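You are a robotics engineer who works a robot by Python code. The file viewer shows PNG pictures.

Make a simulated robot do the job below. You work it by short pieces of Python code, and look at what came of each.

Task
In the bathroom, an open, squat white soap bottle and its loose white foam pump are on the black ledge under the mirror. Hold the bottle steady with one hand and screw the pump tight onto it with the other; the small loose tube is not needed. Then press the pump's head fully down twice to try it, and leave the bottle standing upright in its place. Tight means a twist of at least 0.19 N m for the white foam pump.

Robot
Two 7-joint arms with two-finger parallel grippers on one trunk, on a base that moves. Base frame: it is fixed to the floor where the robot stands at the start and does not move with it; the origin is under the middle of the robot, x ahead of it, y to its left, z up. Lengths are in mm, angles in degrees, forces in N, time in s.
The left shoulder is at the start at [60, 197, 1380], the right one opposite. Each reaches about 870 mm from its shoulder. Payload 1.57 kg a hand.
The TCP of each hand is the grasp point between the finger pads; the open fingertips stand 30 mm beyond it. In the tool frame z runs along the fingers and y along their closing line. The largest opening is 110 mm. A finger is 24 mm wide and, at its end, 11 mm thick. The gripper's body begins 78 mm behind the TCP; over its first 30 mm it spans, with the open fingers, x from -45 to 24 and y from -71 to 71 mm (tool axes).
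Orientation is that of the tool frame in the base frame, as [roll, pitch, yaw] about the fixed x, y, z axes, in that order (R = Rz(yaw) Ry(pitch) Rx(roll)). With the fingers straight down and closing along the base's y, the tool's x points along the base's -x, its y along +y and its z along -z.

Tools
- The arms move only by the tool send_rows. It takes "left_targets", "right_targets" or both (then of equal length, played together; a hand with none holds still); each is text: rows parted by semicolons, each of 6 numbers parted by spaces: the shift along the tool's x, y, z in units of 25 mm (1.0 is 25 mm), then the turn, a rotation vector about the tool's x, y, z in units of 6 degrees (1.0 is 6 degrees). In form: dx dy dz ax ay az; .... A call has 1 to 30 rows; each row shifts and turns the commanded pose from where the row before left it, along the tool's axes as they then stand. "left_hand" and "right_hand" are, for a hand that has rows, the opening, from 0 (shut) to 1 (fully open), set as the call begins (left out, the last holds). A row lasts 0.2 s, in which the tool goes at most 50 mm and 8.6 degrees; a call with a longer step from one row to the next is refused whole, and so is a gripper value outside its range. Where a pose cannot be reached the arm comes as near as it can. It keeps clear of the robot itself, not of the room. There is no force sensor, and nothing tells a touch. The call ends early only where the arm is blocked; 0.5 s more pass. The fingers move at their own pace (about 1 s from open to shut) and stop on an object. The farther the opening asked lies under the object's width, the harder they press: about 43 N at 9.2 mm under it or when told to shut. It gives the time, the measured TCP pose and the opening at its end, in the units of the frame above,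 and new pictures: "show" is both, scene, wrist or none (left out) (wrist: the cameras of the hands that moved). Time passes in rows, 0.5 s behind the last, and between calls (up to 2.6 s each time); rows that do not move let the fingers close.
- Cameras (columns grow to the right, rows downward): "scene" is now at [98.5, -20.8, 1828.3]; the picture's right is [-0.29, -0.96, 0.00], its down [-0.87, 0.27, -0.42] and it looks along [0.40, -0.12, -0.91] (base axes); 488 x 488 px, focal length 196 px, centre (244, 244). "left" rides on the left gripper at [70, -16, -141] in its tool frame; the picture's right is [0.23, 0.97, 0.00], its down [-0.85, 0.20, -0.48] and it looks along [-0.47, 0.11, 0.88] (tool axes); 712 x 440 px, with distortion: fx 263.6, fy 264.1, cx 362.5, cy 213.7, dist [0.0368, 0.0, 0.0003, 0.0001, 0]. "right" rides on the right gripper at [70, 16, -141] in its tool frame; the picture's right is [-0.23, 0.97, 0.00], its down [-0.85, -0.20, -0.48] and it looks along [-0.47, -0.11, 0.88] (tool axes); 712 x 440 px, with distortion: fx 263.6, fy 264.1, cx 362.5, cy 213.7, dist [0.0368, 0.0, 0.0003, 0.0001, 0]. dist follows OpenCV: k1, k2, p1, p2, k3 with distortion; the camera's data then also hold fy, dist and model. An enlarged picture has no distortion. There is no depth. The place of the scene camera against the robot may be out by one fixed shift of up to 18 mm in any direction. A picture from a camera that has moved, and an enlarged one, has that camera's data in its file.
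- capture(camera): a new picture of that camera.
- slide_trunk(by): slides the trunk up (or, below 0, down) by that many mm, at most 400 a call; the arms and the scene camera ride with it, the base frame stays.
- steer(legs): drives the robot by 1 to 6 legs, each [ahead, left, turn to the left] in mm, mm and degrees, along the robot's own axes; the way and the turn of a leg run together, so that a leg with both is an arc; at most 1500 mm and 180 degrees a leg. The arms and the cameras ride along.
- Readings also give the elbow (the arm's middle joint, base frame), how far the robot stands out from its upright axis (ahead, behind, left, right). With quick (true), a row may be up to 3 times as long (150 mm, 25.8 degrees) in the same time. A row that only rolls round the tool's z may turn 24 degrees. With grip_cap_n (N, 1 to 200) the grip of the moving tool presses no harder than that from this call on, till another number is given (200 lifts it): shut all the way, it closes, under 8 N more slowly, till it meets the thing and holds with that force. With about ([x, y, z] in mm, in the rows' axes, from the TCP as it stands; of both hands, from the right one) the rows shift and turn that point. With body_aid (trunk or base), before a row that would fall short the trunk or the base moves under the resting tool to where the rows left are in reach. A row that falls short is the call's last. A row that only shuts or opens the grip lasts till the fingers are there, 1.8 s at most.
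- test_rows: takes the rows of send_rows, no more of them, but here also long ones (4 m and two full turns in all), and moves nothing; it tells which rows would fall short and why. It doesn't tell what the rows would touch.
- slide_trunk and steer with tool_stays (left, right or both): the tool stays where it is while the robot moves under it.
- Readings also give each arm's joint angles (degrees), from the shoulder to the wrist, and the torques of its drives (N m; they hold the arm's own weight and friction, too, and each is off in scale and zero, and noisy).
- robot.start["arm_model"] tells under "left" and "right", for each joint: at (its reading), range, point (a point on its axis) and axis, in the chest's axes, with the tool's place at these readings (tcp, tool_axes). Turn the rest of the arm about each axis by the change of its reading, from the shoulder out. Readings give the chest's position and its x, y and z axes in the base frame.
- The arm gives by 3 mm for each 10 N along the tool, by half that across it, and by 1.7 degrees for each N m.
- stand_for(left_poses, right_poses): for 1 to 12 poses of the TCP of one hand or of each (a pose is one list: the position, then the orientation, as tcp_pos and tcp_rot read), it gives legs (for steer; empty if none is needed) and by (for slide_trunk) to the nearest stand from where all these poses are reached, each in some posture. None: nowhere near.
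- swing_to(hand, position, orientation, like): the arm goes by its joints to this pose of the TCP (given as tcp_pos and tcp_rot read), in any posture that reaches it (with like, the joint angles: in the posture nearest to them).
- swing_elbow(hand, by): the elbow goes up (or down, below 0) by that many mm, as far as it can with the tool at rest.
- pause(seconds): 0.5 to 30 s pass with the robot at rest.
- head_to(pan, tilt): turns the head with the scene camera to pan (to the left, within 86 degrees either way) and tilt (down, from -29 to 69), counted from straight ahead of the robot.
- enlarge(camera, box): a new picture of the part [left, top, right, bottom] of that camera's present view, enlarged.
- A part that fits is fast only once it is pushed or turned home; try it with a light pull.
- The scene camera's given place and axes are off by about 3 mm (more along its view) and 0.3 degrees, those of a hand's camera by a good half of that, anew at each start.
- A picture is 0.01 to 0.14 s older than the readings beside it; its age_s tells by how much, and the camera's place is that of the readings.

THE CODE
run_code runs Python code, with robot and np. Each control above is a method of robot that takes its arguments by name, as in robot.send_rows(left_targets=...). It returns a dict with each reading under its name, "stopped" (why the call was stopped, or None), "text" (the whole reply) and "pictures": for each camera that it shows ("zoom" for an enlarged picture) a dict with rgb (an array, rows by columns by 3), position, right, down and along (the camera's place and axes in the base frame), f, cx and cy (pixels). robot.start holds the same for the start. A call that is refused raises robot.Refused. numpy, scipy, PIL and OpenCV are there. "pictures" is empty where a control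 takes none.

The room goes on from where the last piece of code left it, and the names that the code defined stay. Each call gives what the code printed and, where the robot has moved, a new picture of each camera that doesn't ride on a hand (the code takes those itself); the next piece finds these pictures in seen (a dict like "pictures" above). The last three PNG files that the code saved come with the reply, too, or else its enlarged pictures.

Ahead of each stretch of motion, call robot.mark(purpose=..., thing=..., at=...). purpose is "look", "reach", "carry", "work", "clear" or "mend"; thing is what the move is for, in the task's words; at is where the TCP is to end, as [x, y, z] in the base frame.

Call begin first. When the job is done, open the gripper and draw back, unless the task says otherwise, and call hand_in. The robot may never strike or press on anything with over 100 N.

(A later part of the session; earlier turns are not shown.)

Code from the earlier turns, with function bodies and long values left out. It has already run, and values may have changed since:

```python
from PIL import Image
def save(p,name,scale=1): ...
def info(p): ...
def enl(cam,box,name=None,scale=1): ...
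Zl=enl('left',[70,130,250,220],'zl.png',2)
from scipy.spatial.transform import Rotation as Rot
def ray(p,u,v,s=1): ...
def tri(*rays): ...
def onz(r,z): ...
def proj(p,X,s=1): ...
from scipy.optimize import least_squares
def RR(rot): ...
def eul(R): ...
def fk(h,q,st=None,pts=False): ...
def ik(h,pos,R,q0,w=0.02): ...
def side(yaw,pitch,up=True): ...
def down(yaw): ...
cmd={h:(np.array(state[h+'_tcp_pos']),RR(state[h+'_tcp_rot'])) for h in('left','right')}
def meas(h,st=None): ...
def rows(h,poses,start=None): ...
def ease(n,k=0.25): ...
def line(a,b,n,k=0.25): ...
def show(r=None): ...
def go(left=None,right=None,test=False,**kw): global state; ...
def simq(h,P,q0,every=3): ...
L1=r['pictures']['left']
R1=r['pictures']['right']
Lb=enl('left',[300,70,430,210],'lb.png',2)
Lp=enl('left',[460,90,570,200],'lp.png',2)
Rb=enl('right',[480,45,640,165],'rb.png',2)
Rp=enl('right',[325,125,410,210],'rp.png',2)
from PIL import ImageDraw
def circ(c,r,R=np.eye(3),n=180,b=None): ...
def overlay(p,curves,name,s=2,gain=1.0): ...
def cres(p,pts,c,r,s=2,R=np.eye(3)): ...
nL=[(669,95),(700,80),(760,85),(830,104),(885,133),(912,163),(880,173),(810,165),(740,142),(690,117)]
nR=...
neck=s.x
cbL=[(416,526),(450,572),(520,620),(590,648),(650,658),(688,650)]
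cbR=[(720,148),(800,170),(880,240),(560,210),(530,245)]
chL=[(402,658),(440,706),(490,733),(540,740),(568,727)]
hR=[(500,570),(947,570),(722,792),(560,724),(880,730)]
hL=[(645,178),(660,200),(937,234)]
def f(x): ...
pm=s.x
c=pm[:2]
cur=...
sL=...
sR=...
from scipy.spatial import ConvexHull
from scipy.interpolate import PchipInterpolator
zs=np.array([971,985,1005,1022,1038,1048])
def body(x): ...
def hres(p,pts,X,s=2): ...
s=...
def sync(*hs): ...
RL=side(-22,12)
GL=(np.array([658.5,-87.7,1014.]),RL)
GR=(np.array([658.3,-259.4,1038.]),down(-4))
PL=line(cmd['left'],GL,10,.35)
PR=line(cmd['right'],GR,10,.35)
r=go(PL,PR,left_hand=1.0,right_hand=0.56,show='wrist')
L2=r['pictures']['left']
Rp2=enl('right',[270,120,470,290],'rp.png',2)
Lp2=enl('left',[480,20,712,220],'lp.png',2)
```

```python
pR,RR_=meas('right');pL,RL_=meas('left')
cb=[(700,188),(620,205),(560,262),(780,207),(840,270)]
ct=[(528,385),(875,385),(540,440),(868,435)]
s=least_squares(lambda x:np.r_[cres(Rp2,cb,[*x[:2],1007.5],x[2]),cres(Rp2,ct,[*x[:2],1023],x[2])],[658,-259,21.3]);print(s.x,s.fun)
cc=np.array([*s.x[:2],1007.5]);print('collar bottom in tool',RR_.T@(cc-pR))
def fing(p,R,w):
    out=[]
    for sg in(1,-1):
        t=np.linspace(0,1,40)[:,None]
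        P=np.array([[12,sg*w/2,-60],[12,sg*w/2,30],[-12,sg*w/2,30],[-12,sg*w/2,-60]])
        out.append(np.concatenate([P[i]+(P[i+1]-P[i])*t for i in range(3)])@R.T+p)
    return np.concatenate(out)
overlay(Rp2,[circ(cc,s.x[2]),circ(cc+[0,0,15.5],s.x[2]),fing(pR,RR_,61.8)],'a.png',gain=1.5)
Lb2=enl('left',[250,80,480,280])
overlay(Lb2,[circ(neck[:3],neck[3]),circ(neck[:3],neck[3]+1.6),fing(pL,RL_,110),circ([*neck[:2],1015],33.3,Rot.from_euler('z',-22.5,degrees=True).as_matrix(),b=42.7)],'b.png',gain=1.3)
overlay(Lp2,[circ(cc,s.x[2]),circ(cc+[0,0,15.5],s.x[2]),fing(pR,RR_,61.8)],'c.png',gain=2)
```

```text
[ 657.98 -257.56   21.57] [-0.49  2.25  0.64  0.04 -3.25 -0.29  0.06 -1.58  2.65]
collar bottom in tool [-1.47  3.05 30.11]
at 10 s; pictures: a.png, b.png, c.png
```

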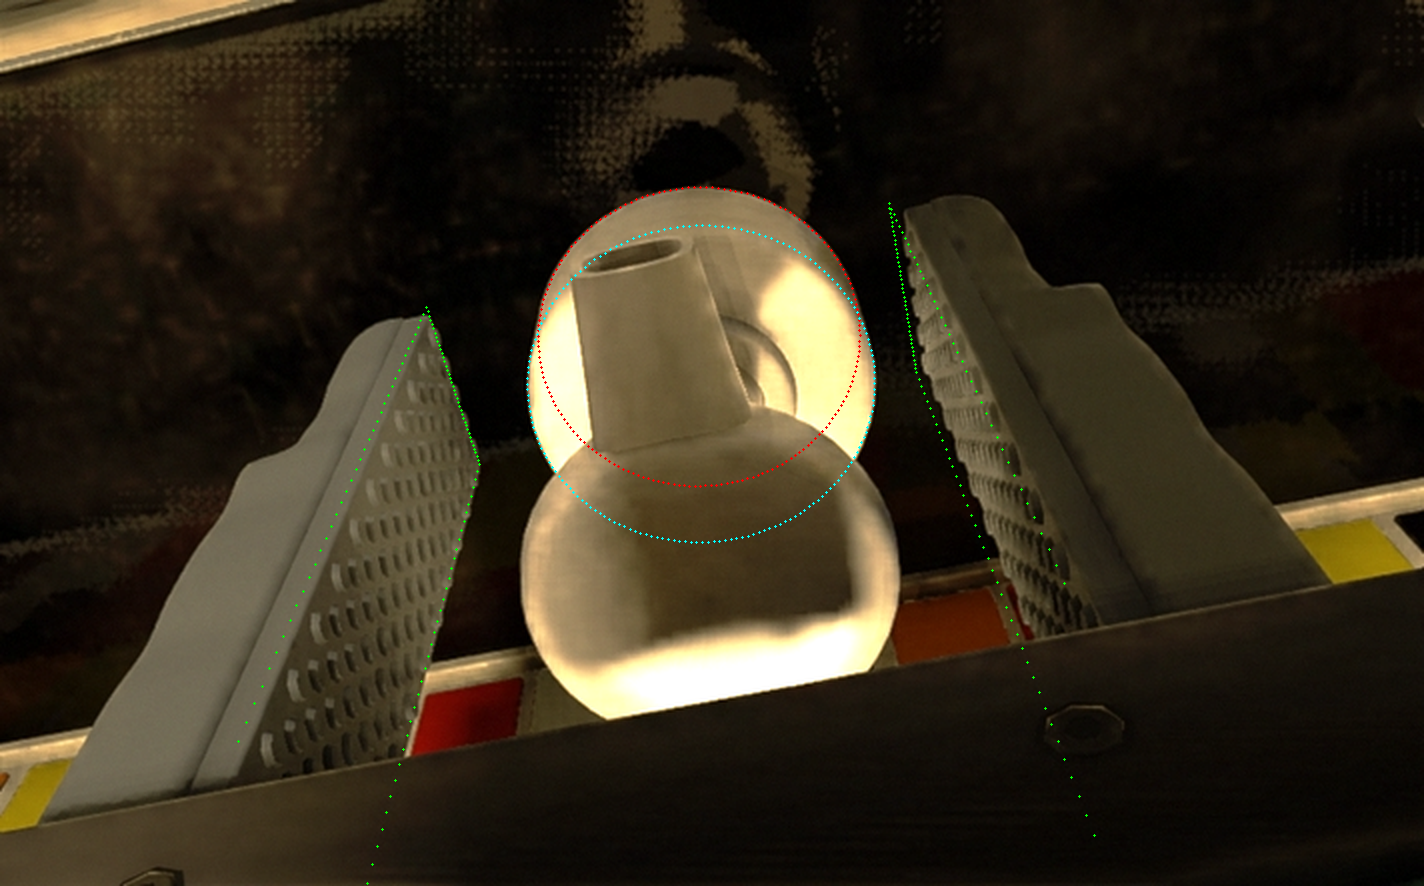

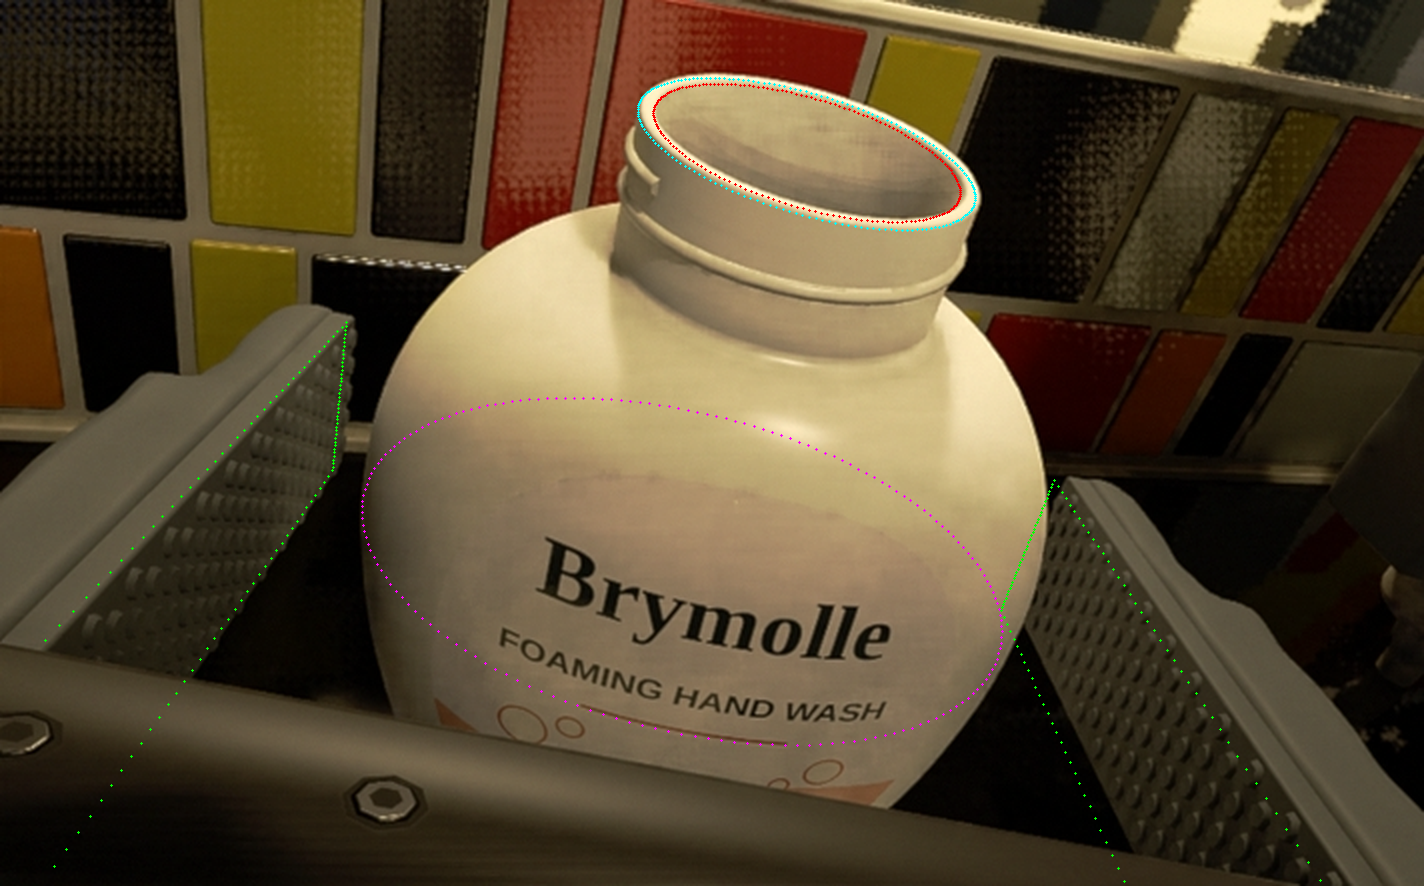

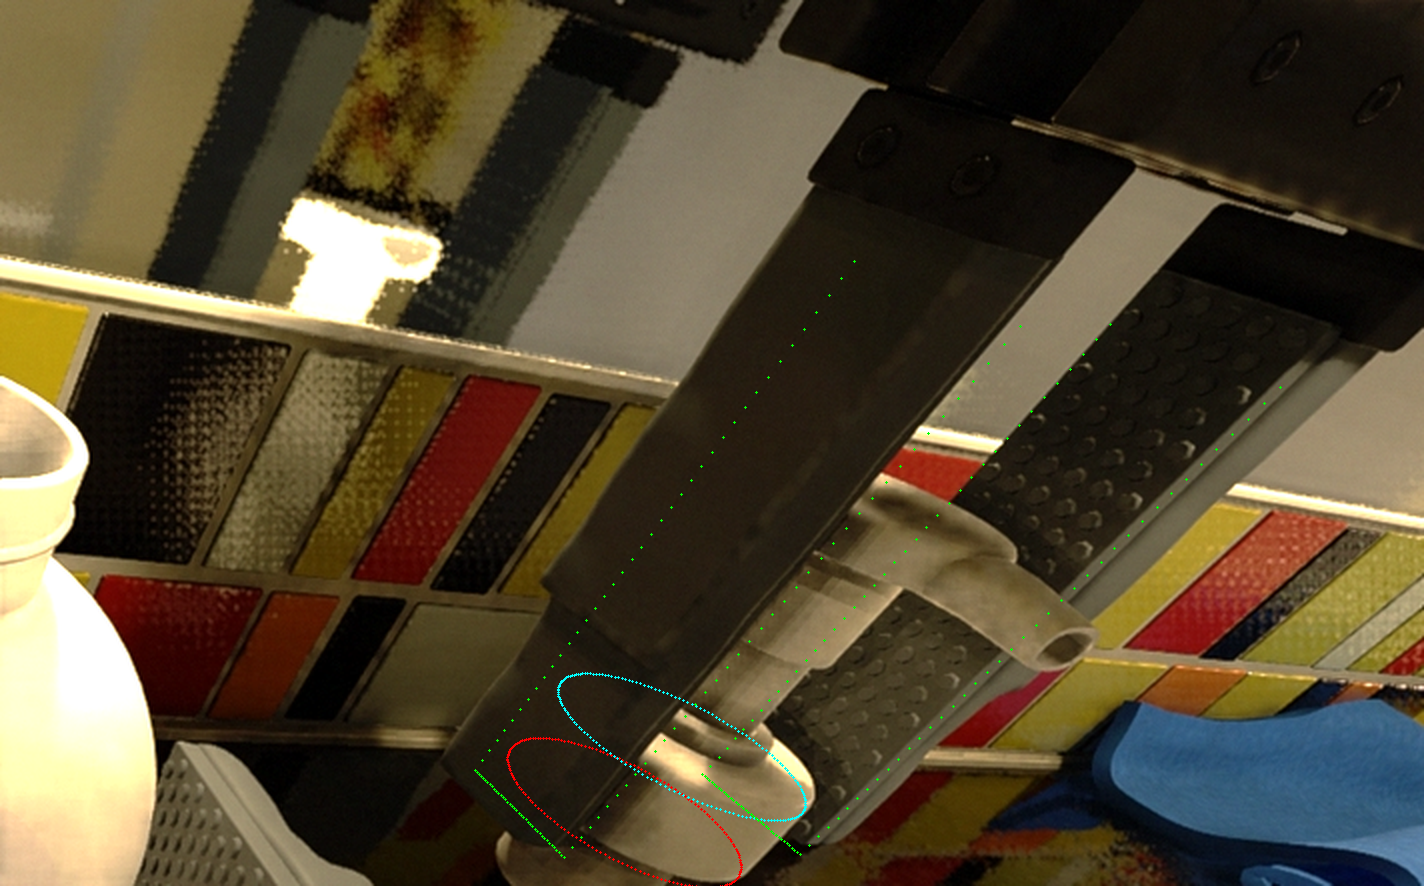

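```python
sync()
p,R=cmd['right'];t=(p+R@[-1.3,2.2,0.3],R)
robot.mark(purpose='reach',thing='soap bottle (left hand) and foam pump collar (right hand)',at=t[0].round(1).tolist())
r=go([cmd['left']]*2,line(cmd['right'],t,2),left_hand=0.0,grip_cap_n=32);show()
r=go(None,[cmd['right']]*2,right_hand=0.0,grip_cap_n=22);show()
Rp3=enl('right',[270,120,470,290],'rp.png',2)
Lb3=enl('left',[250,80,480,280],'lb.png',2)
```

```text
t 10.6 stopped None
left [658.8, -88.5, 1012.1] [-179.8, -77.8, -22.1] open 89.2 
   q [15.2, 114.2, 61.1, 77.5, -30.5, -52.0, 120.5] tau [0.13, -15.08, 8.32, 1.78, -0.8, -0.44, -0.04] 
   cmd [ 658.4  -88.3 1012.2] [-180.   -78.   -21.9]
right [658.7, -258.2, 1037.1] [180.0, 0.2, 176.0] open 61.8 
   q [2.0, 78.7, -10.6, 42.0, 12.0, 59.8, -6.1] tau [0.02, -20.94, -0.72, -4.92, 0.0, -0.09, 0.01] 
   cmd [ 657.65 -258.4  1037.3 ] [180.    0.2 176. ]
t 12.0 stopped None
left [658.5, -88.7, 1012.1] [-179.6, -77.7, -22.4] open 84.6 
   q [15.2, 114.1, 61.1, 77.6, -30.3, -52.1, 120.3] tau [0.34, -15.65, 8.75, 2.43, -0.84, -0.67, -0.05] 
   cmd [ 658.4  -88.3 1012.2] [-180.   -78.   -21.9]
right [658.8, -258.5, 1036.8] [180.0, 0.3, 176.0] open 43.0 
   q [2.0, 78.6, -10.6, 42.2, 12.0, 59.6, -6.2] tau [0.45, -20.03, -0.85, -5.42, -0.03, 0.06, 0.01] 
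   cmd [ 657.65 -258.4  1037.3 ] [180.    0.2 176. ]
at 12 s; pictures: scene, rp.png, lb.png
```

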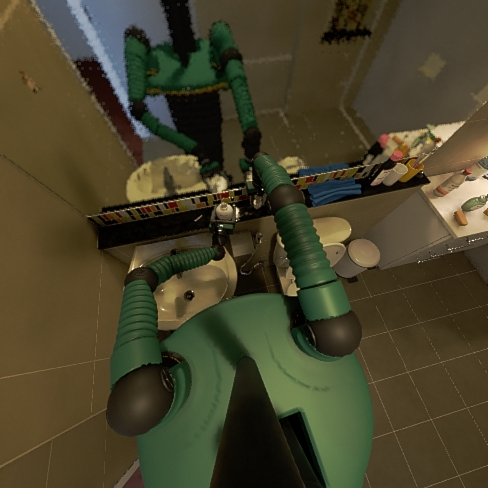

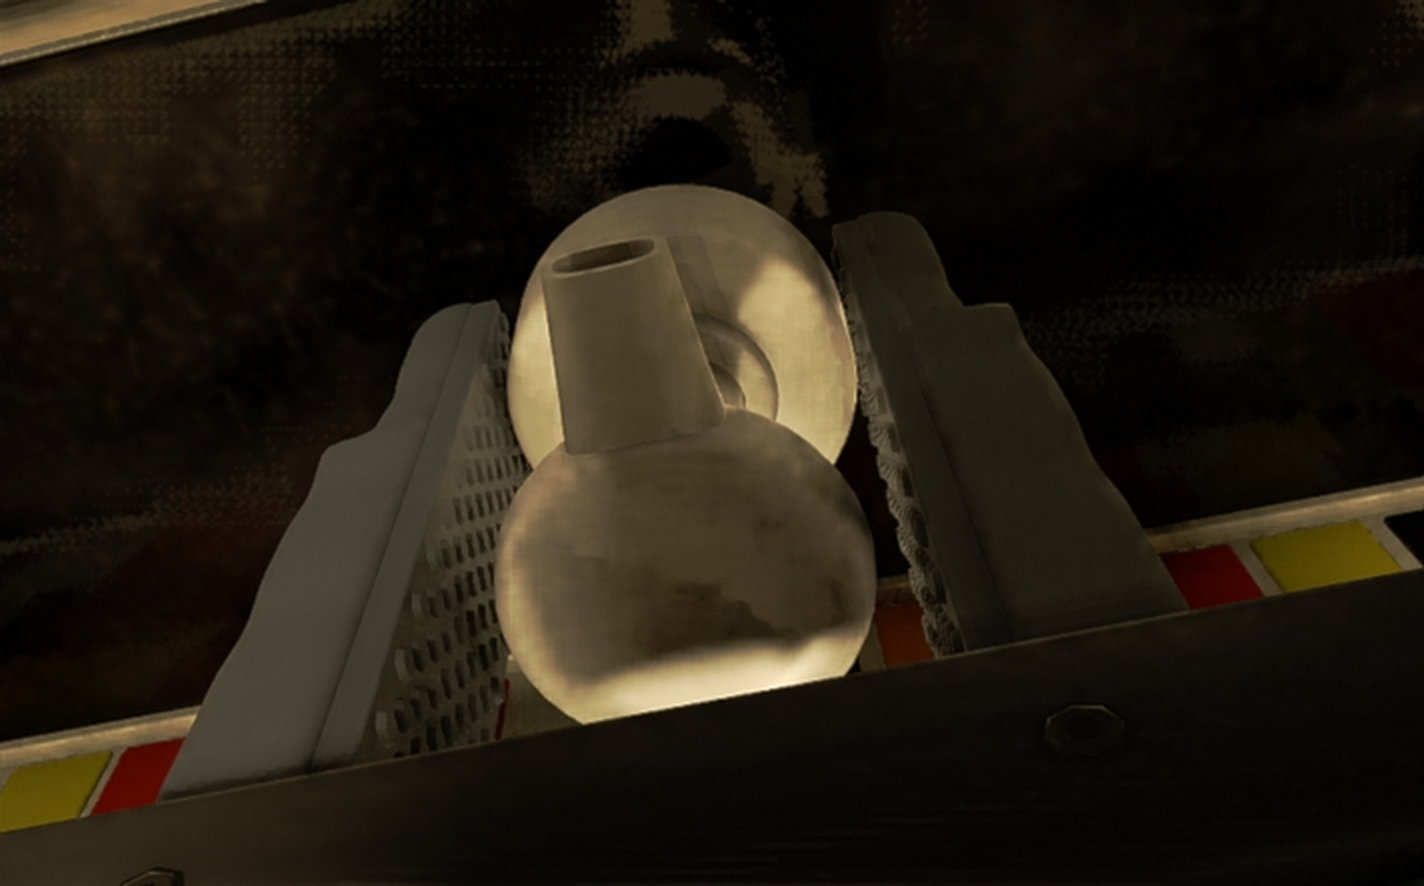

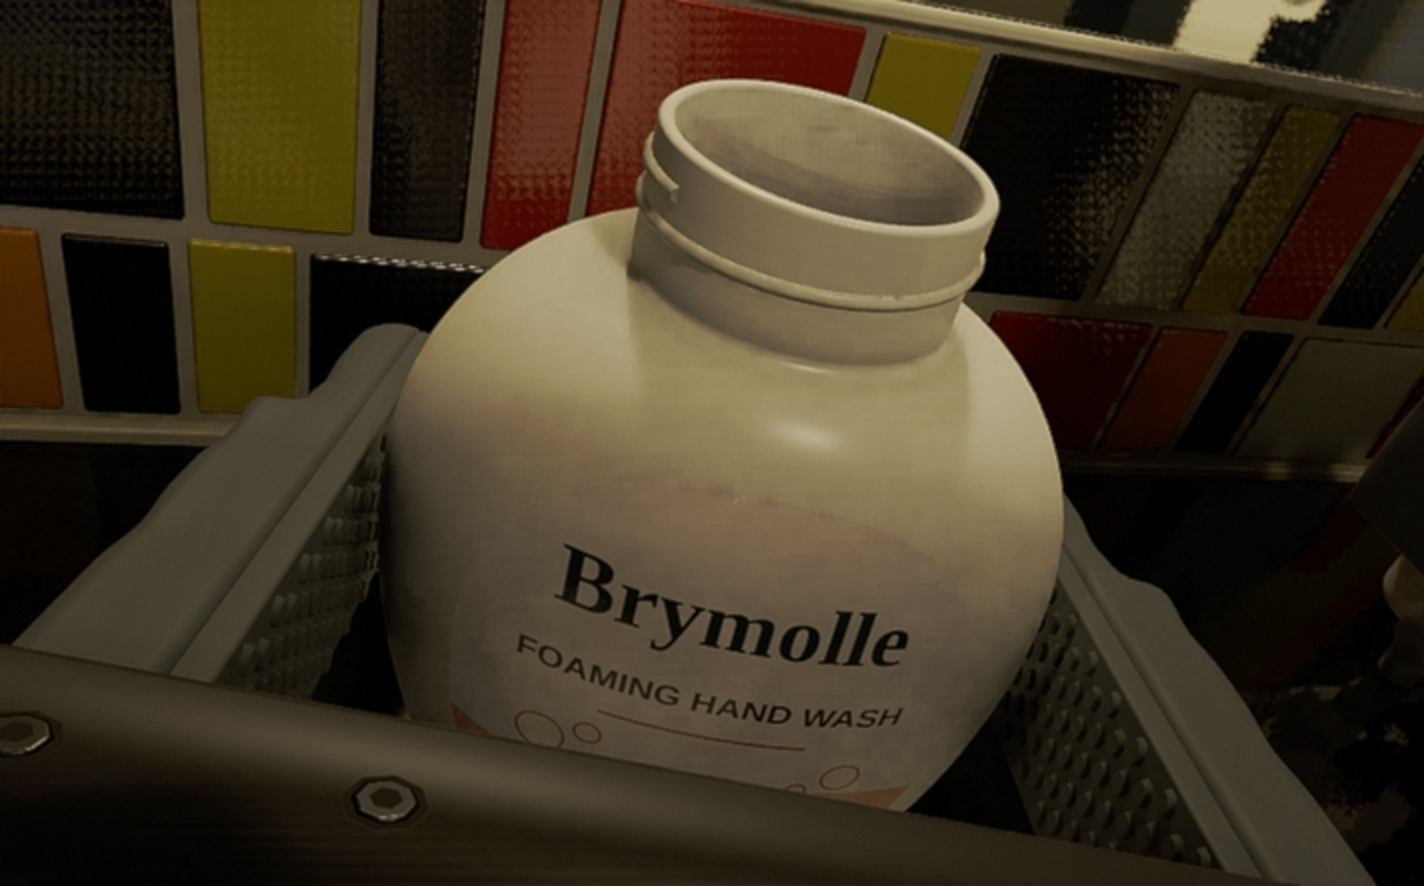

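```python
from scipy.ndimage import map_coordinates, gaussian_filter
pR,RR_=meas('right');pL,RL_=meas('left')
cb=[(680,185),(600,204),(540,262),(760,204),(820,262)]
ct=[(508,380),(857,385),(520,440),(848,440)]
s=least_squares(lambda x:np.r_[cres(Rp3,cb,[*x[:2],1007.5],x[2]),cres(Rp3,ct,[*x[:2],1023],x[2])],[658,-259,21.3]);print(s.x,s.fun)
cc=np.array([*s.x[:2],1007.5]);colT=RR_.T@(cc-pR);print('collar bottom in tool',colT)
nn=[(672,115),(690,95),(740,88),(820,100),(900,130),(960,170),(984,203),(960,224),(900,226),(820,209),(740,177),(690,142)]
s=least_squares(lambda x:cres(Lb3,nn,[*x[:2],1069],x[2]),[658,-89,16.3]);print(s.x,s.fun)
nk=np.array([*s.x[:2],1069]);neckT=RL_.T@(nk-pL);axT=RL_.T@[0,0,1];print('neck in left tool',neckT,axT)
home_L=meas('left')
overlay(Lb3,[circ(nk,s.x[2]),circ(nk,s.x[2]+1.6),circ(nk-[0,0,17],s.x[2]+1.6)],'b.png')
W=np.array([572,-97,1077.])   # neck top at the work spot
sync()
workL=(W-RL_@neckT,RL_)
def bez(P,n,k=.25):
    P=np.array(P,float)
    def ev(t):
        Q=P.copy()
        while len(Q)>1: Q=Q[:-1]*(1-t)+Q[1:]*t
        return Q[0]
    T=np.array([ev(t) for t in np.linspace(0,1,400)]);L=np.r_[0,np.cumsum(np.linalg.norm(np.diff(T,axis=0),axis=1))]
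    return [np.array([np.interp(s*L[-1],L,T[:,i]) for i in range(3)]) for s in ease(n,k)]
N=30
p0=cmd['left'][0];p1=workL[0]
PL=[(p,RL_) for p in bez([p0,p0+[0,0,22],p1+[40,0,4],p1],18,.35)];PL+=[PL[-1]]*(N-len(PL))
yawW=-4+160
Rw=down(yawW);p0=cmd['right'][0];p1=W+[0,0,37.5+10]-Rw@colT
pos=bez([p0,p0+[0,0,70],p0+[-130,0,150],[p1[0]-5,p1[1]-70,p1[2]+15],p1],N,.2)
ang=np.r_[np.zeros(8),ease(22,.12)*160]
R0_=cmd['right'][1];dv=Rot.from_matrix(R0_.T@down(-4)).as_rotvec()
PR=[(p,Rot.from_euler('z',a,degrees=True).as_matrix()@R0_@Rot.from_rotvec(dv*min(1,(i+1)/8)).as_matrix()) for i,(p,a) in enumerate(zip(pos,ang))]
for i,(p,R) in enumerate(PR):
    corners=np.array([[x,y,-78] for x in(-45,24) for y in(-71,71)]+[[100,35,-141],[100,0,-141]])@R.T+p
    print(i,p,round(ang[i]),'max x',corners[:,0].max().round(),'nub',p+R@[0,0,67.5],'left',PL[i][0])
go(PL,PR,test=True);
```

```text
[ 658.44 -257.28   21.56] [ 0.21  1.69  0.52 -0.2  -2.62 -0.48 -0.2  -1.16  2.3 ]
collar bottom in tool [ 0.6   1.19 29.3 ]
[657.06 -89.39  16.12] [ 3.28  1.58 -0.27 -1.63 -3.74 -5.14  3.27  2.64 -0.85 -3.34 -3.66 -2.65]
neck in left tool [ 55.37   1.1  -13.17] [ 0.98 -0.   -0.21]
0 [ 658.74 -258.5  1039.32] 0 max x 708.0 nub [ 659.05 -258.52  971.82] left [ 658.42  -88.71 1013.69]
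1 [ 658.38 -258.5  1043.45] 0 max x 708.0 nub [ 658.64 -258.51  975.95] left [ 657.87  -88.8  1016.21]
2 [ 657.4  -258.47 1049.13] 0 max x 707.0 nub [ 657.62 -258.48  981.63] left [ 656.18  -89.08 1019.33]
3 [ 655.47 -258.38 1056.25] 0 max x 705.0 nub [ 655.65 -258.4   988.75] left [ 652.74  -89.61 1022.23]
4 [ 652.28 -258.16 1064.67] 0 max x 702.0 nub [ 652.41 -258.17  997.17] left [ 647.66  -90.35 1024.29]
5 [ 647.62 -257.69 1074.2 ] 0 max x 697.0 nub [ 647.71 -257.69 1006.7 ] left [ 641.28  -91.22 1025.45]
6 [ 641.81 -256.87 1084.01] 0 max x 692.0 nub [ 641.86 -256.87 1016.51] left [ 634.02  -92.14 1025.86]
7 [ 635.4  -255.67 1093.39] 0 max x 685.0 nub [ 635.4  -255.67 1025.89] left [ 626.74  -92.99 1025.72]
8 [ 628.53 -254.01 1102.39] 3 max x 675.0 nub [ 628.53 -254.01 1034.89] left [ 619.47  -93.75 1025.25]
9 [ 621.36 -251.84 1111.01] 8 max x 671.0 nub [ 621.36 -251.84 1043.51] left [ 612.2   -94.43 1024.58]
10 [ 613.97 -249.04 1119.28] 15 max x 672.0 nub [ 613.97 -249.04 1051.78] left [ 604.93  -95.02 1023.79]
11 [ 606.49 -245.5  1127.17] 23 max x 673.0 nub [ 606.49 -245.5  1059.67] left [ 597.67  -95.52 1022.92]
12 [ 599.05 -241.1  1134.63] 32 max x 672.0 nub [ 599.05 -241.1  1067.13] left [ 591.18  -95.87 1022.12]
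13 [ 591.79 -235.66 1141.59] 40 max x 670.0 nub [ 591.79 -235.66 1074.09] left [ 585.68  -96.09 1021.46]
14 [ 584.95 -229.04 1147.9 ] 48 max x 667.0 nub [ 584.95 -229.04 1080.4 ] left [ 581.15  -96.22 1020.93]
15 [ 578.79 -221.14 1153.39] 56 max x 662.0 nub [ 578.79 -221.14 1085.89] left [ 577.6   -96.28 1020.53]
16 [ 573.63 -211.99 1157.85] 64 max x 658.0 nub [ 573.63 -211.99 1090.35] left [ 575.03  -96.3  1020.26]
17 [ 569.69 -201.79 1161.15] 72 max x 652.0 nub [ 569.69 -201.79 1093.65] left [ 573.44  -96.31 1020.1 ]
18 [ 567.04 -190.88 1163.25] 80 max x 647.0 nub [ 567.04 -190.88 1095.75] left [ 573.44  -96.31 1020.1 ]
19 [ 565.6  -179.59 1164.29] 88 max x 641.0 nub [ 565.6  -179.59 1096.79] left [ 573.44  -96.31 1020.1 ]
20 [ 565.14 -168.17 1164.43] 96 max x 637.0 nub [ 565.14 -168.17 1096.93] left [ 573.44  -96.31 1020.1 ]
21 [ 565.45 -156.76 1163.87] 104 max x 640.0 nub [ 565.45 -156.76 1096.37] left [ 573.44  -96.31 1020.1 ]
22 [ 566.3  -145.41 1162.74] 112 max x 641.0 nub [ 566.3  -145.41 1095.24] left [ 573.44  -96.31 1020.1 ]
23 [ 567.52 -134.15 1161.19] 120 max x 642.0 nub [ 567.52 -134.15 1093.69] left [ 573.44  -96.31 1020.1 ]
24 [ 568.81 -123.75 1159.44] 128 max x 641.0 nub [ 568.81 -123.75 1091.94] left [ 573.44  -96.31 1020.1 ]
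25 [ 569.93 -114.97 1157.79] 137 max x 638.0 nub [ 569.93 -114.97 1090.29] left [ 573.44  -96.31 1020.1 ]
26 [ 570.79 -107.78 1156.35] 145 max x 648.0 nub [ 570.79 -107.78 1088.85] left [ 573.44  -96.31 1020.1 ]
27 [ 571.38 -102.17 1155.18] 152 max x 657.0 nub [ 571.38 -102.17 1087.68] left [ 573.44  -96.31 1020.1 ]
28 [ 571.75  -98.13 1154.32] 157 max x 661.0 nub [ 571.75  -98.13 1086.82] left [ 573.44  -96.31 1020.1 ]
29 [ 571.94  -95.67 1153.8 ] 160 max x 663.0 nub [ 571.94  -95.67 1086.3 ] left [ 573.44  -96.31 1020.1 ]
left 30 rows, max step [7.3 0. ]
right 30 rows, max step [11.4  8.1]
every row is in reach
at 12 s; pictures: scene, b.png
```

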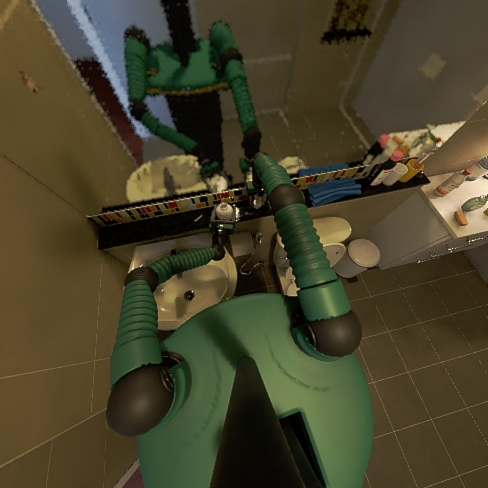

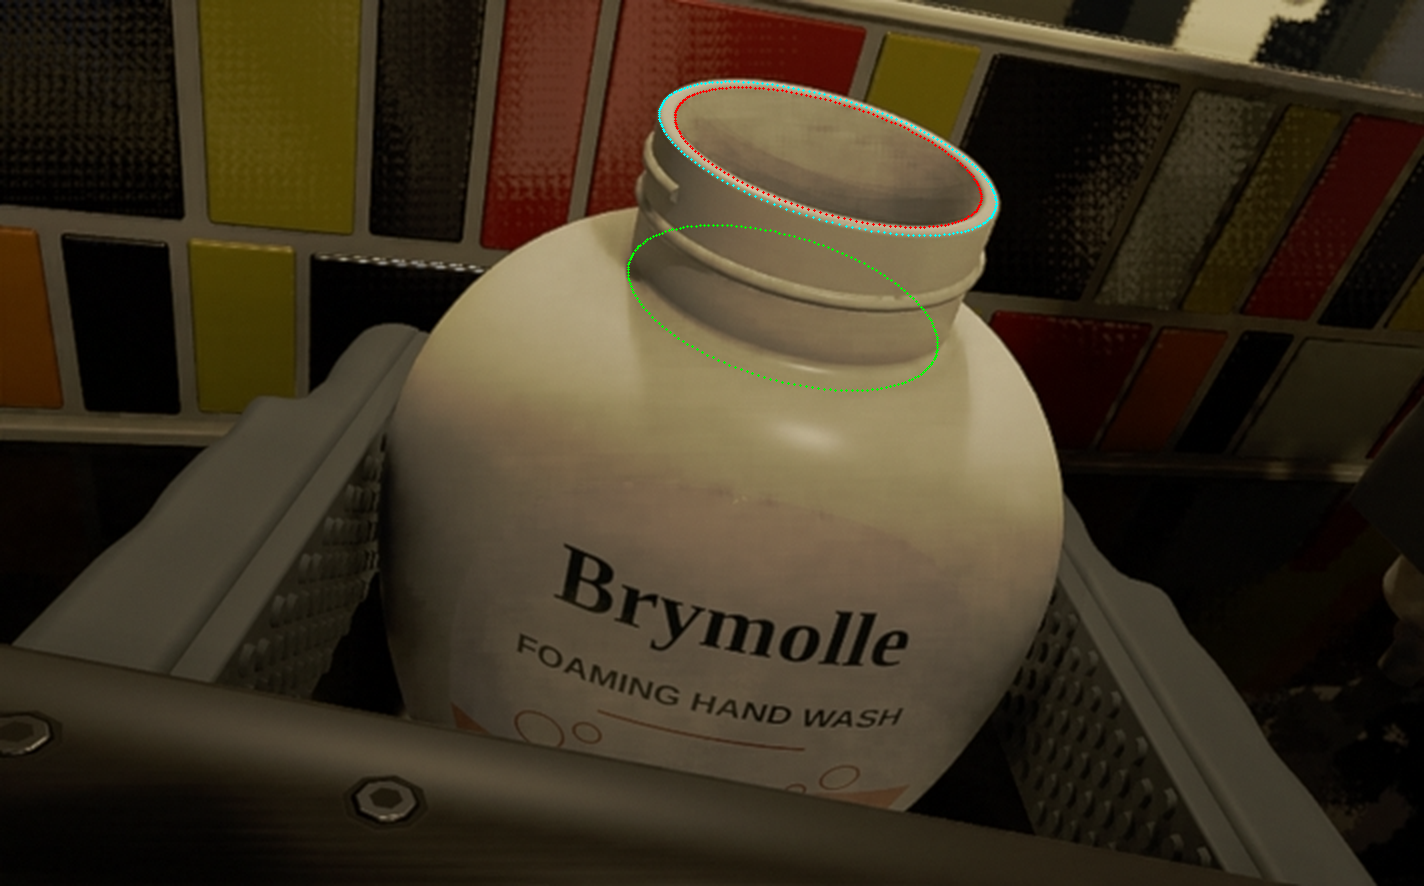

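```python
colT=np.array([0.2,0,29.3]);neckT[1]=0
p0=cmd['right'][0];Wn=PL[-1][0]+RL_@neckT;p1=Wn+[0,0,37.5+10]-Rw@colT
pos=bez([p0,p0+[0,0,70],p0+[-130,0,150],[p1[0]-5,p1[1]-70,p1[2]+15],p1],N,.2)
PR=[(p,R) for p,(_,R) in zip(pos,PR)]
robot.mark(purpose='carry',thing='foam pump over the neck of the soap bottle',at=p1.round(1).tolist())
r=go(PL,PR,show='wrist');show()
L4=r['pictures']['left'];R4=r['pictures']['right'];save(L4,'l1.png',1.5);save(R4,'r1.png',1.5)
Lb4=enl('left',[290,0,510,200],'lb.png',2)
```

```text
t 18.5 stopped None
left [573.8, -95.5, 1020.5] [-179.6, -77.8, -22.2] open 84.6 
   q [18.7, 113.8, 55.6, 95.6, -29.1, -67.3, 115.8] tau [0.23, -13.42, 9.11, 3.19, -1.19, -0.62, -0.01] 
   cmd [ 573.44  -96.31 1020.1 ] [-179.6  -77.7  -22.4]
right [572.3, -97.1, 1153.9] [179.8, 0.1, -24.1] open 43.0 
   q [4.0, 50.4, 24.1, 80.2, -22.8, 54.4, -130.2] tau [-0.19, -16.86, 2.38, -4.91, 0.06, 0.09, 0.06] 
   cmd [ 572.23  -95.9  1153.8 ] [180.   0. -24.]
at 18 s; pictures: scene, l1.png, r1.png, lb.png
```

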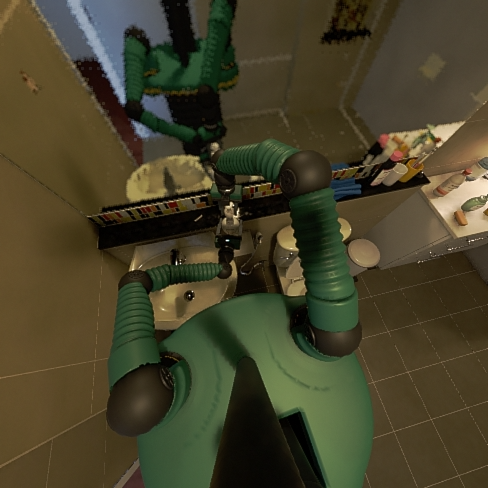

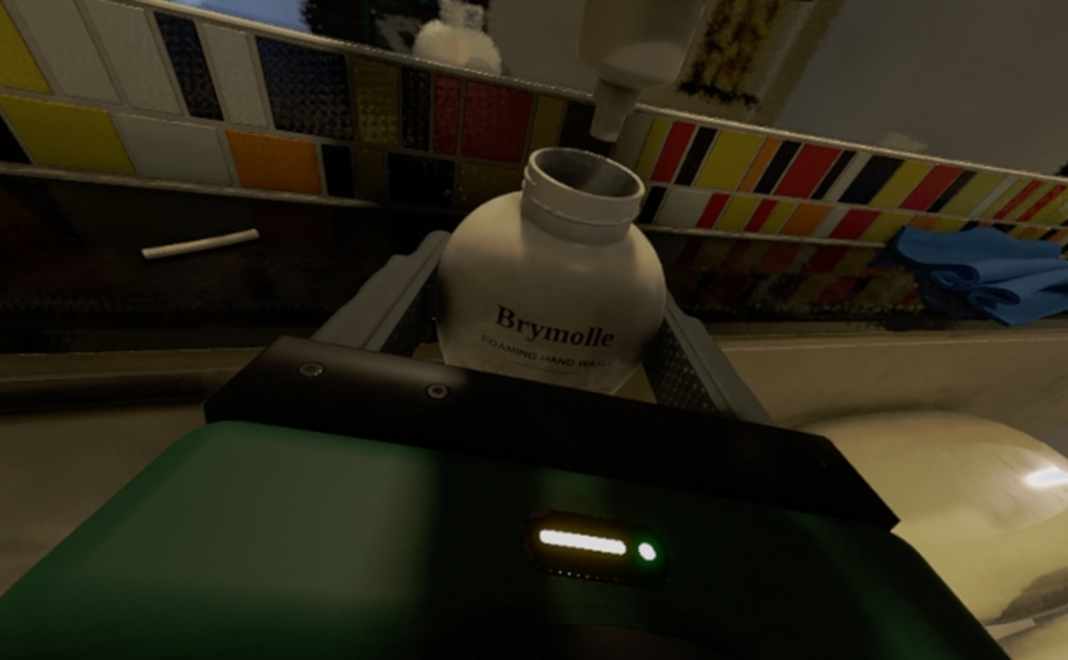

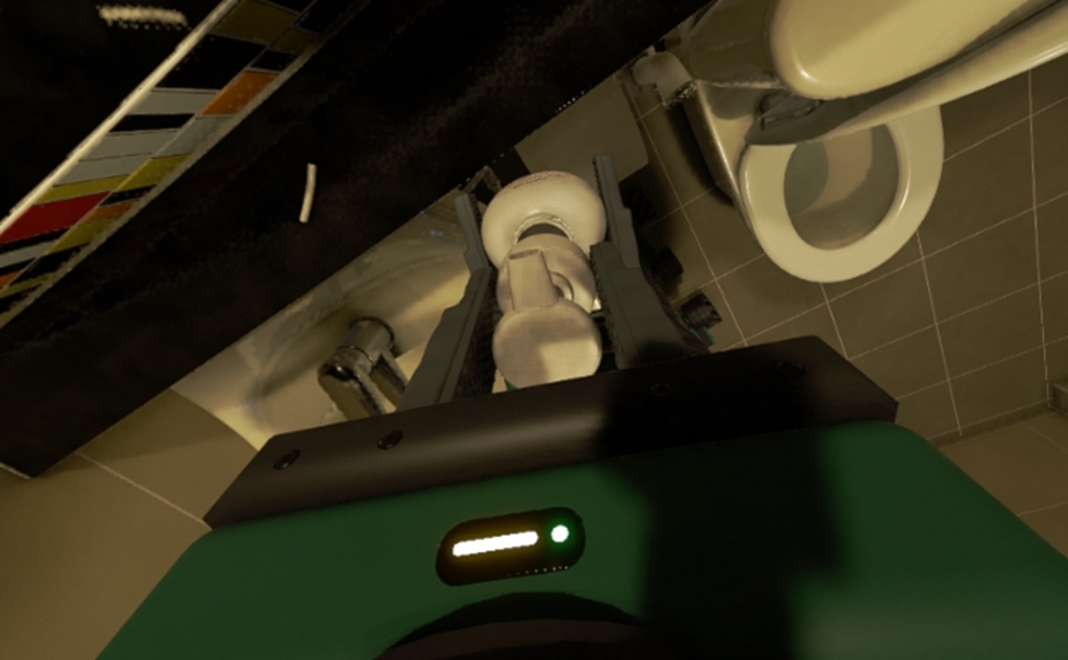

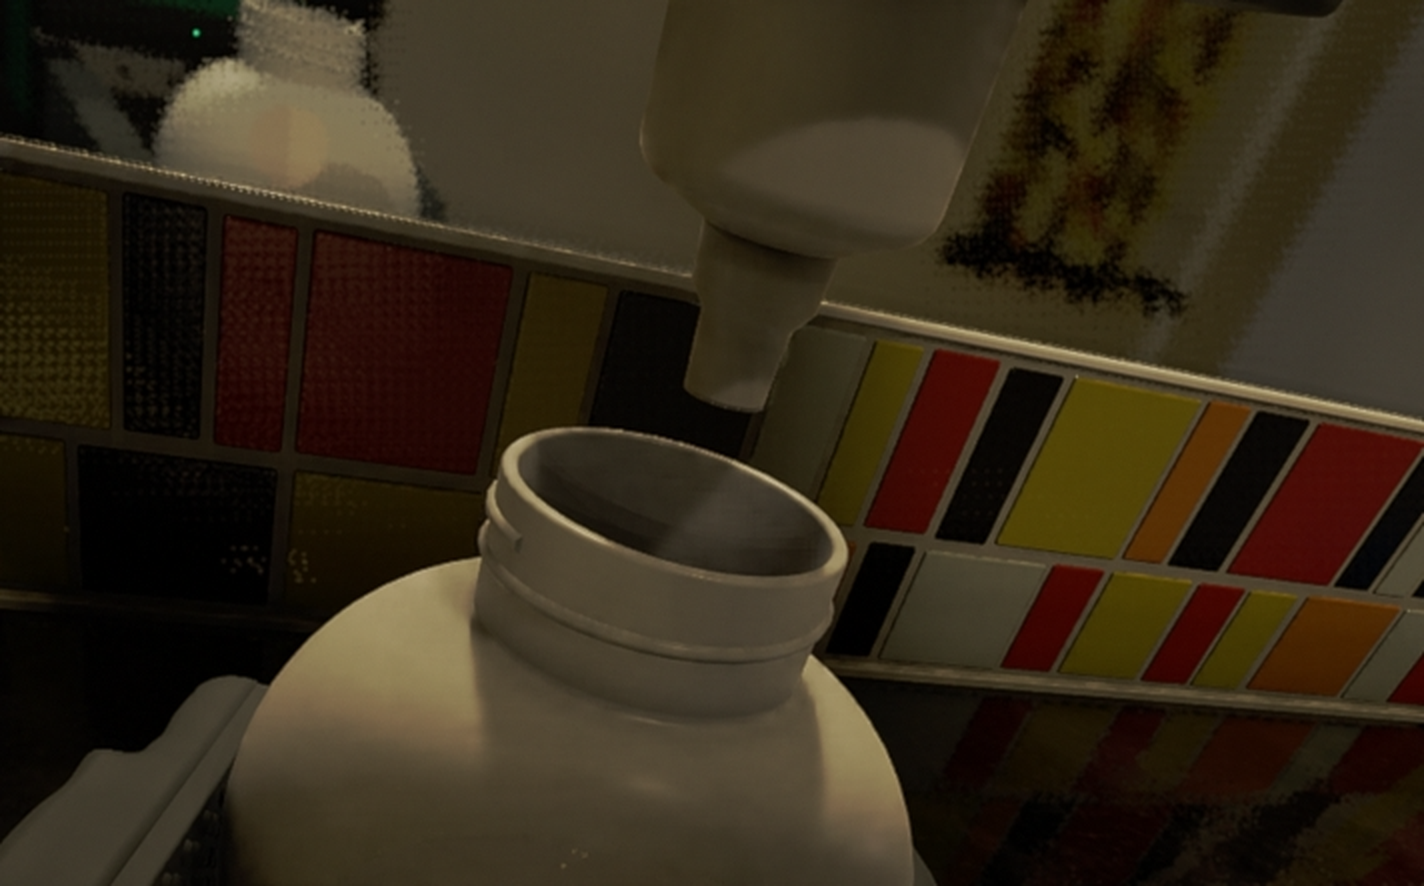

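```python
def pump_curves(c,R):
    # c collar-bottom centre, R tool axes (z down the pump)
    return [circ(c,21.5,R),circ(c+R@[0,0,19.5],13.8,R),circ(c+R@[0,0,37.5],3.5,R),circ(c+R@[0,0,-15.5],21.5,R),circ(c+R@[0,0,-60.5],18.3,R)]
def frame(ax):
    z=np.array(ax)/np.linalg.norm(ax);x=np.cross([0,1,0],z);x/=np.linalg.norm(x);return np.stack([x,np.cross(z,x),z],1)
pR,RR_=meas('right');pL,RL_=meas('left')
nn4=[(519,463),(535,440),(580,433),(660,447),(740,478),(800,518),(829,552),(805,574),(745,574),(660,556),(585,526),(536,492)]
F=frame(RL_@axT);n0=pL+RL_@neckT
s=least_squares(lambda x:cres(Lb4,nn4,[*x[:2],n0[2]],x[2],R=F),[*n0[:2],16.2]);print('neck',s.x,s.fun,'model',n0)
nk=np.array([*s.x[:2],n0[2]])
c=pR+RR_@colT;print('collar',c)
cur=pump_curves(c,RR_)+[circ(nk,16.2,F),circ(nk,17.8,F)]
overlay(Lb4,cur,'a.png',gain=2)
Rp4=enl('right',[300,100,440,220]);overlay(Rp4,cur,'b.png',gain=1.3)
S4=enl('scene',[208,182,252,238]);overlay(S4,cur,'c.png',gain=1.5)
```

```text
neck [568.19 -93.96  15.34] [ 0.7   4.37  3.06 -1.57 -5.65 -8.39  3.7   4.43 -1.21 -3.49 -3.52 -2.86] model [ 572.68  -95.14 1077.4 ]
collar [ 572.39  -97.25 1124.6 ]
at 18 s; pictures: a.png, b.png, c.png
```

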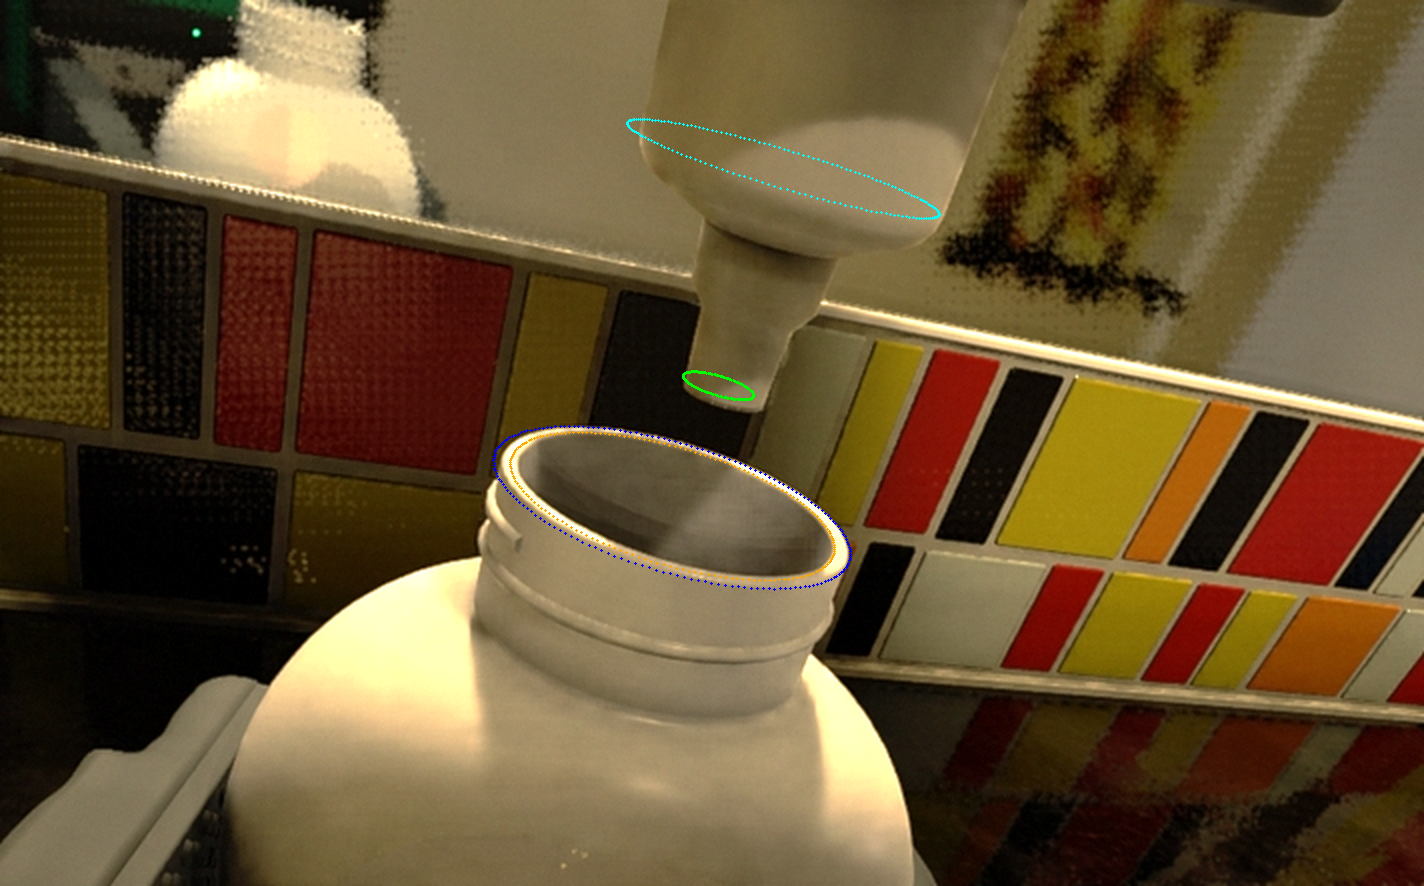

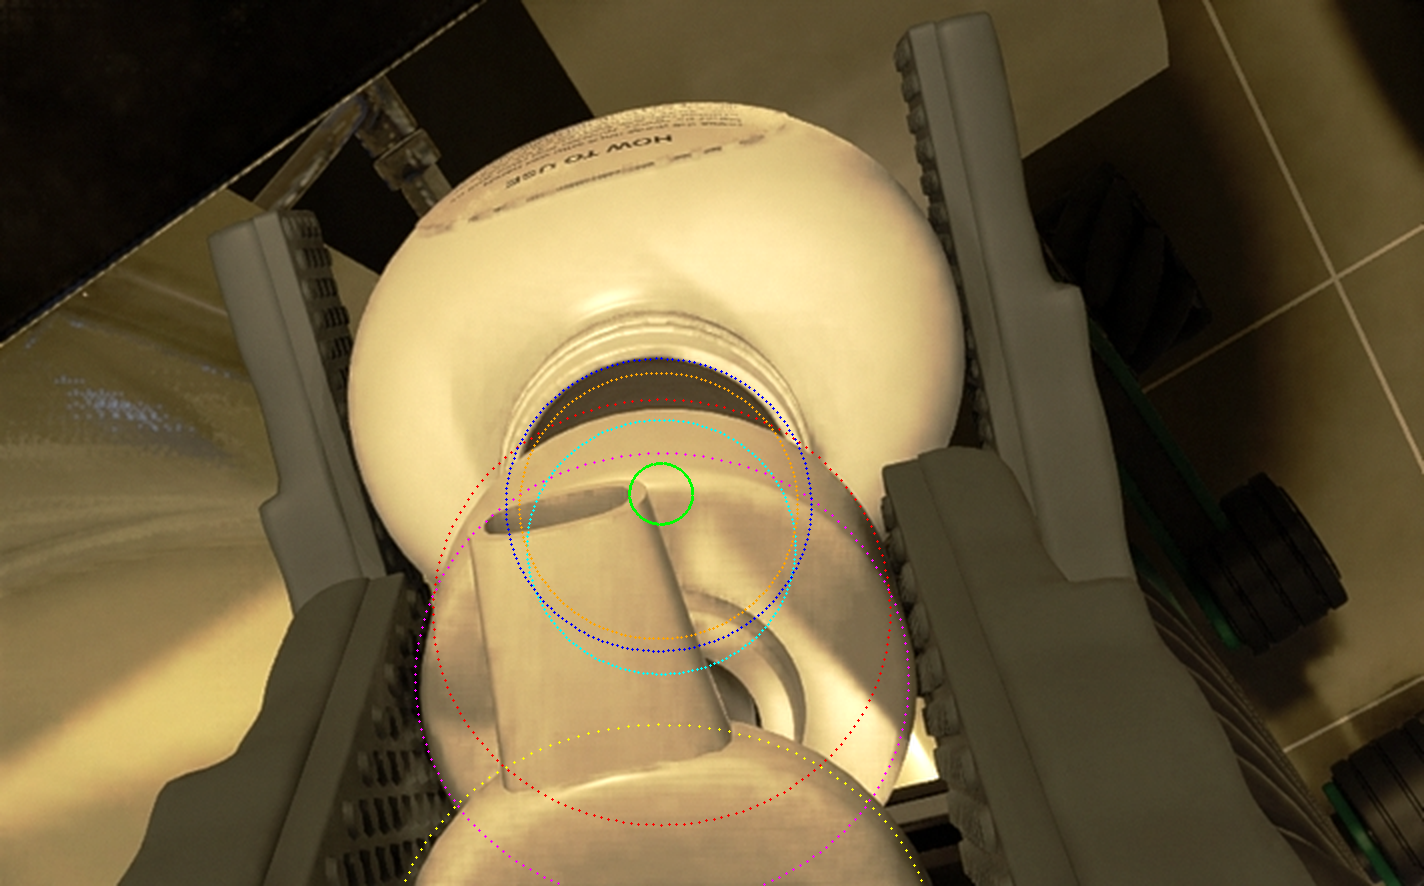

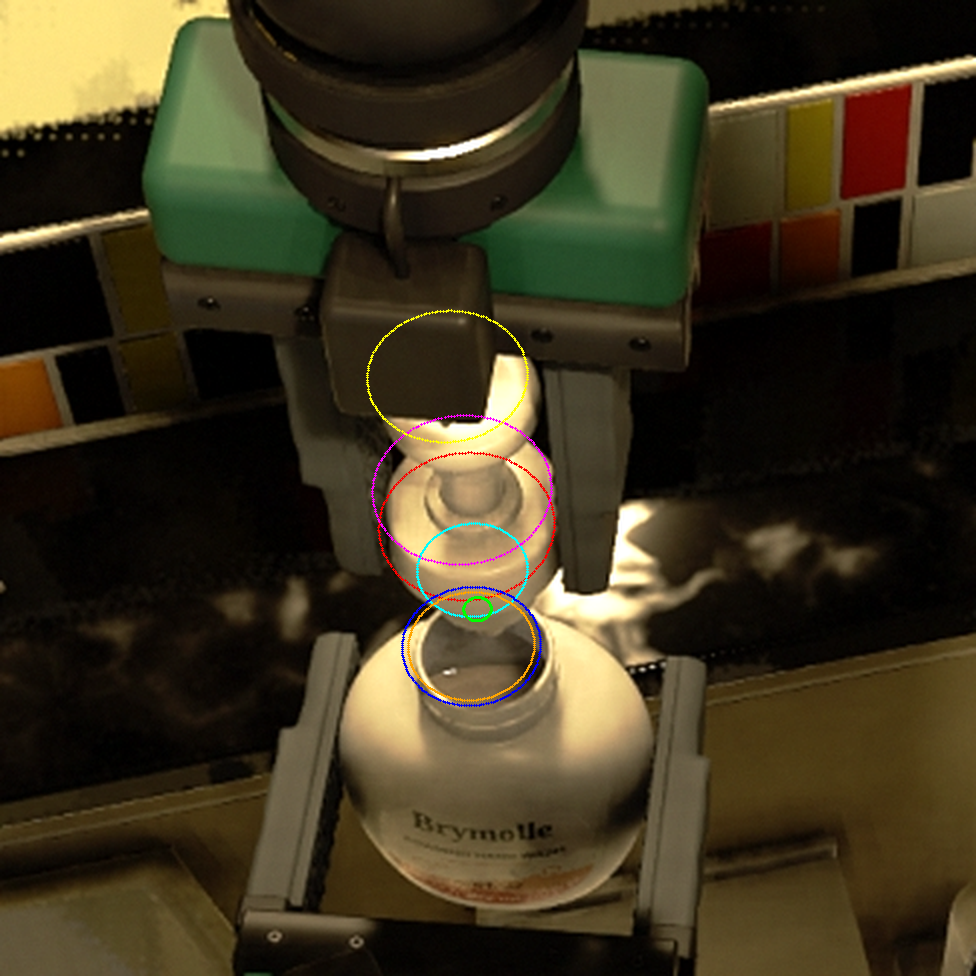

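```python
Rp5=enl('right',[270,120,470,290]);Lb5=enl('left',[250,80,480,280])
def blend(a,b,name,s=2,g=1.4):
    A=a['rgb'].astype(float).mean(2);B=b['rgb'].astype(float).mean(2)
    im=np.clip(np.stack([A,B,B],2)*g,0,255).astype('uint8');Image.fromarray(im).resize((int(im.shape[1]*s),int(im.shape[0]*s)),Image.LANCZOS).save(name)
blend(Rp3,Rp5,'a.png');blend(Lb3,Lb5,'b.png',g=1.8)
nr=[(660,358),(600,368),(550,405),(524,452),(720,370),(765,408),(783,432)]
def f(x):
    F=frame([x[3],x[4],1]);return np.r_[cres(Lb4,nn4,x[:3],x[5],R=F),cres(Rp4,nr,x[:3],x[5],R=F)]
s=least_squares(f,[570,-95,1077,0,0,16.2]);print(s.x,np.degrees(s.x[3:5]),s.fun)
S5=enl('scene',[220,198,244,228],'c.png',2)
```

```text
[ 569.81  -94.89 1076.73    0.01   -0.04   15.97] [ 0.47 -2.51] [-1.63 -1.03  1.38  1.23 -0.17 -3.16  1.31 -0.46 -1.9  -0.19  1.55  1.04 -2.07  0.25  0.77  1.09  0.45 -0.75  1.97]
at 18 s; pictures: a.png, b.png, c.png
```

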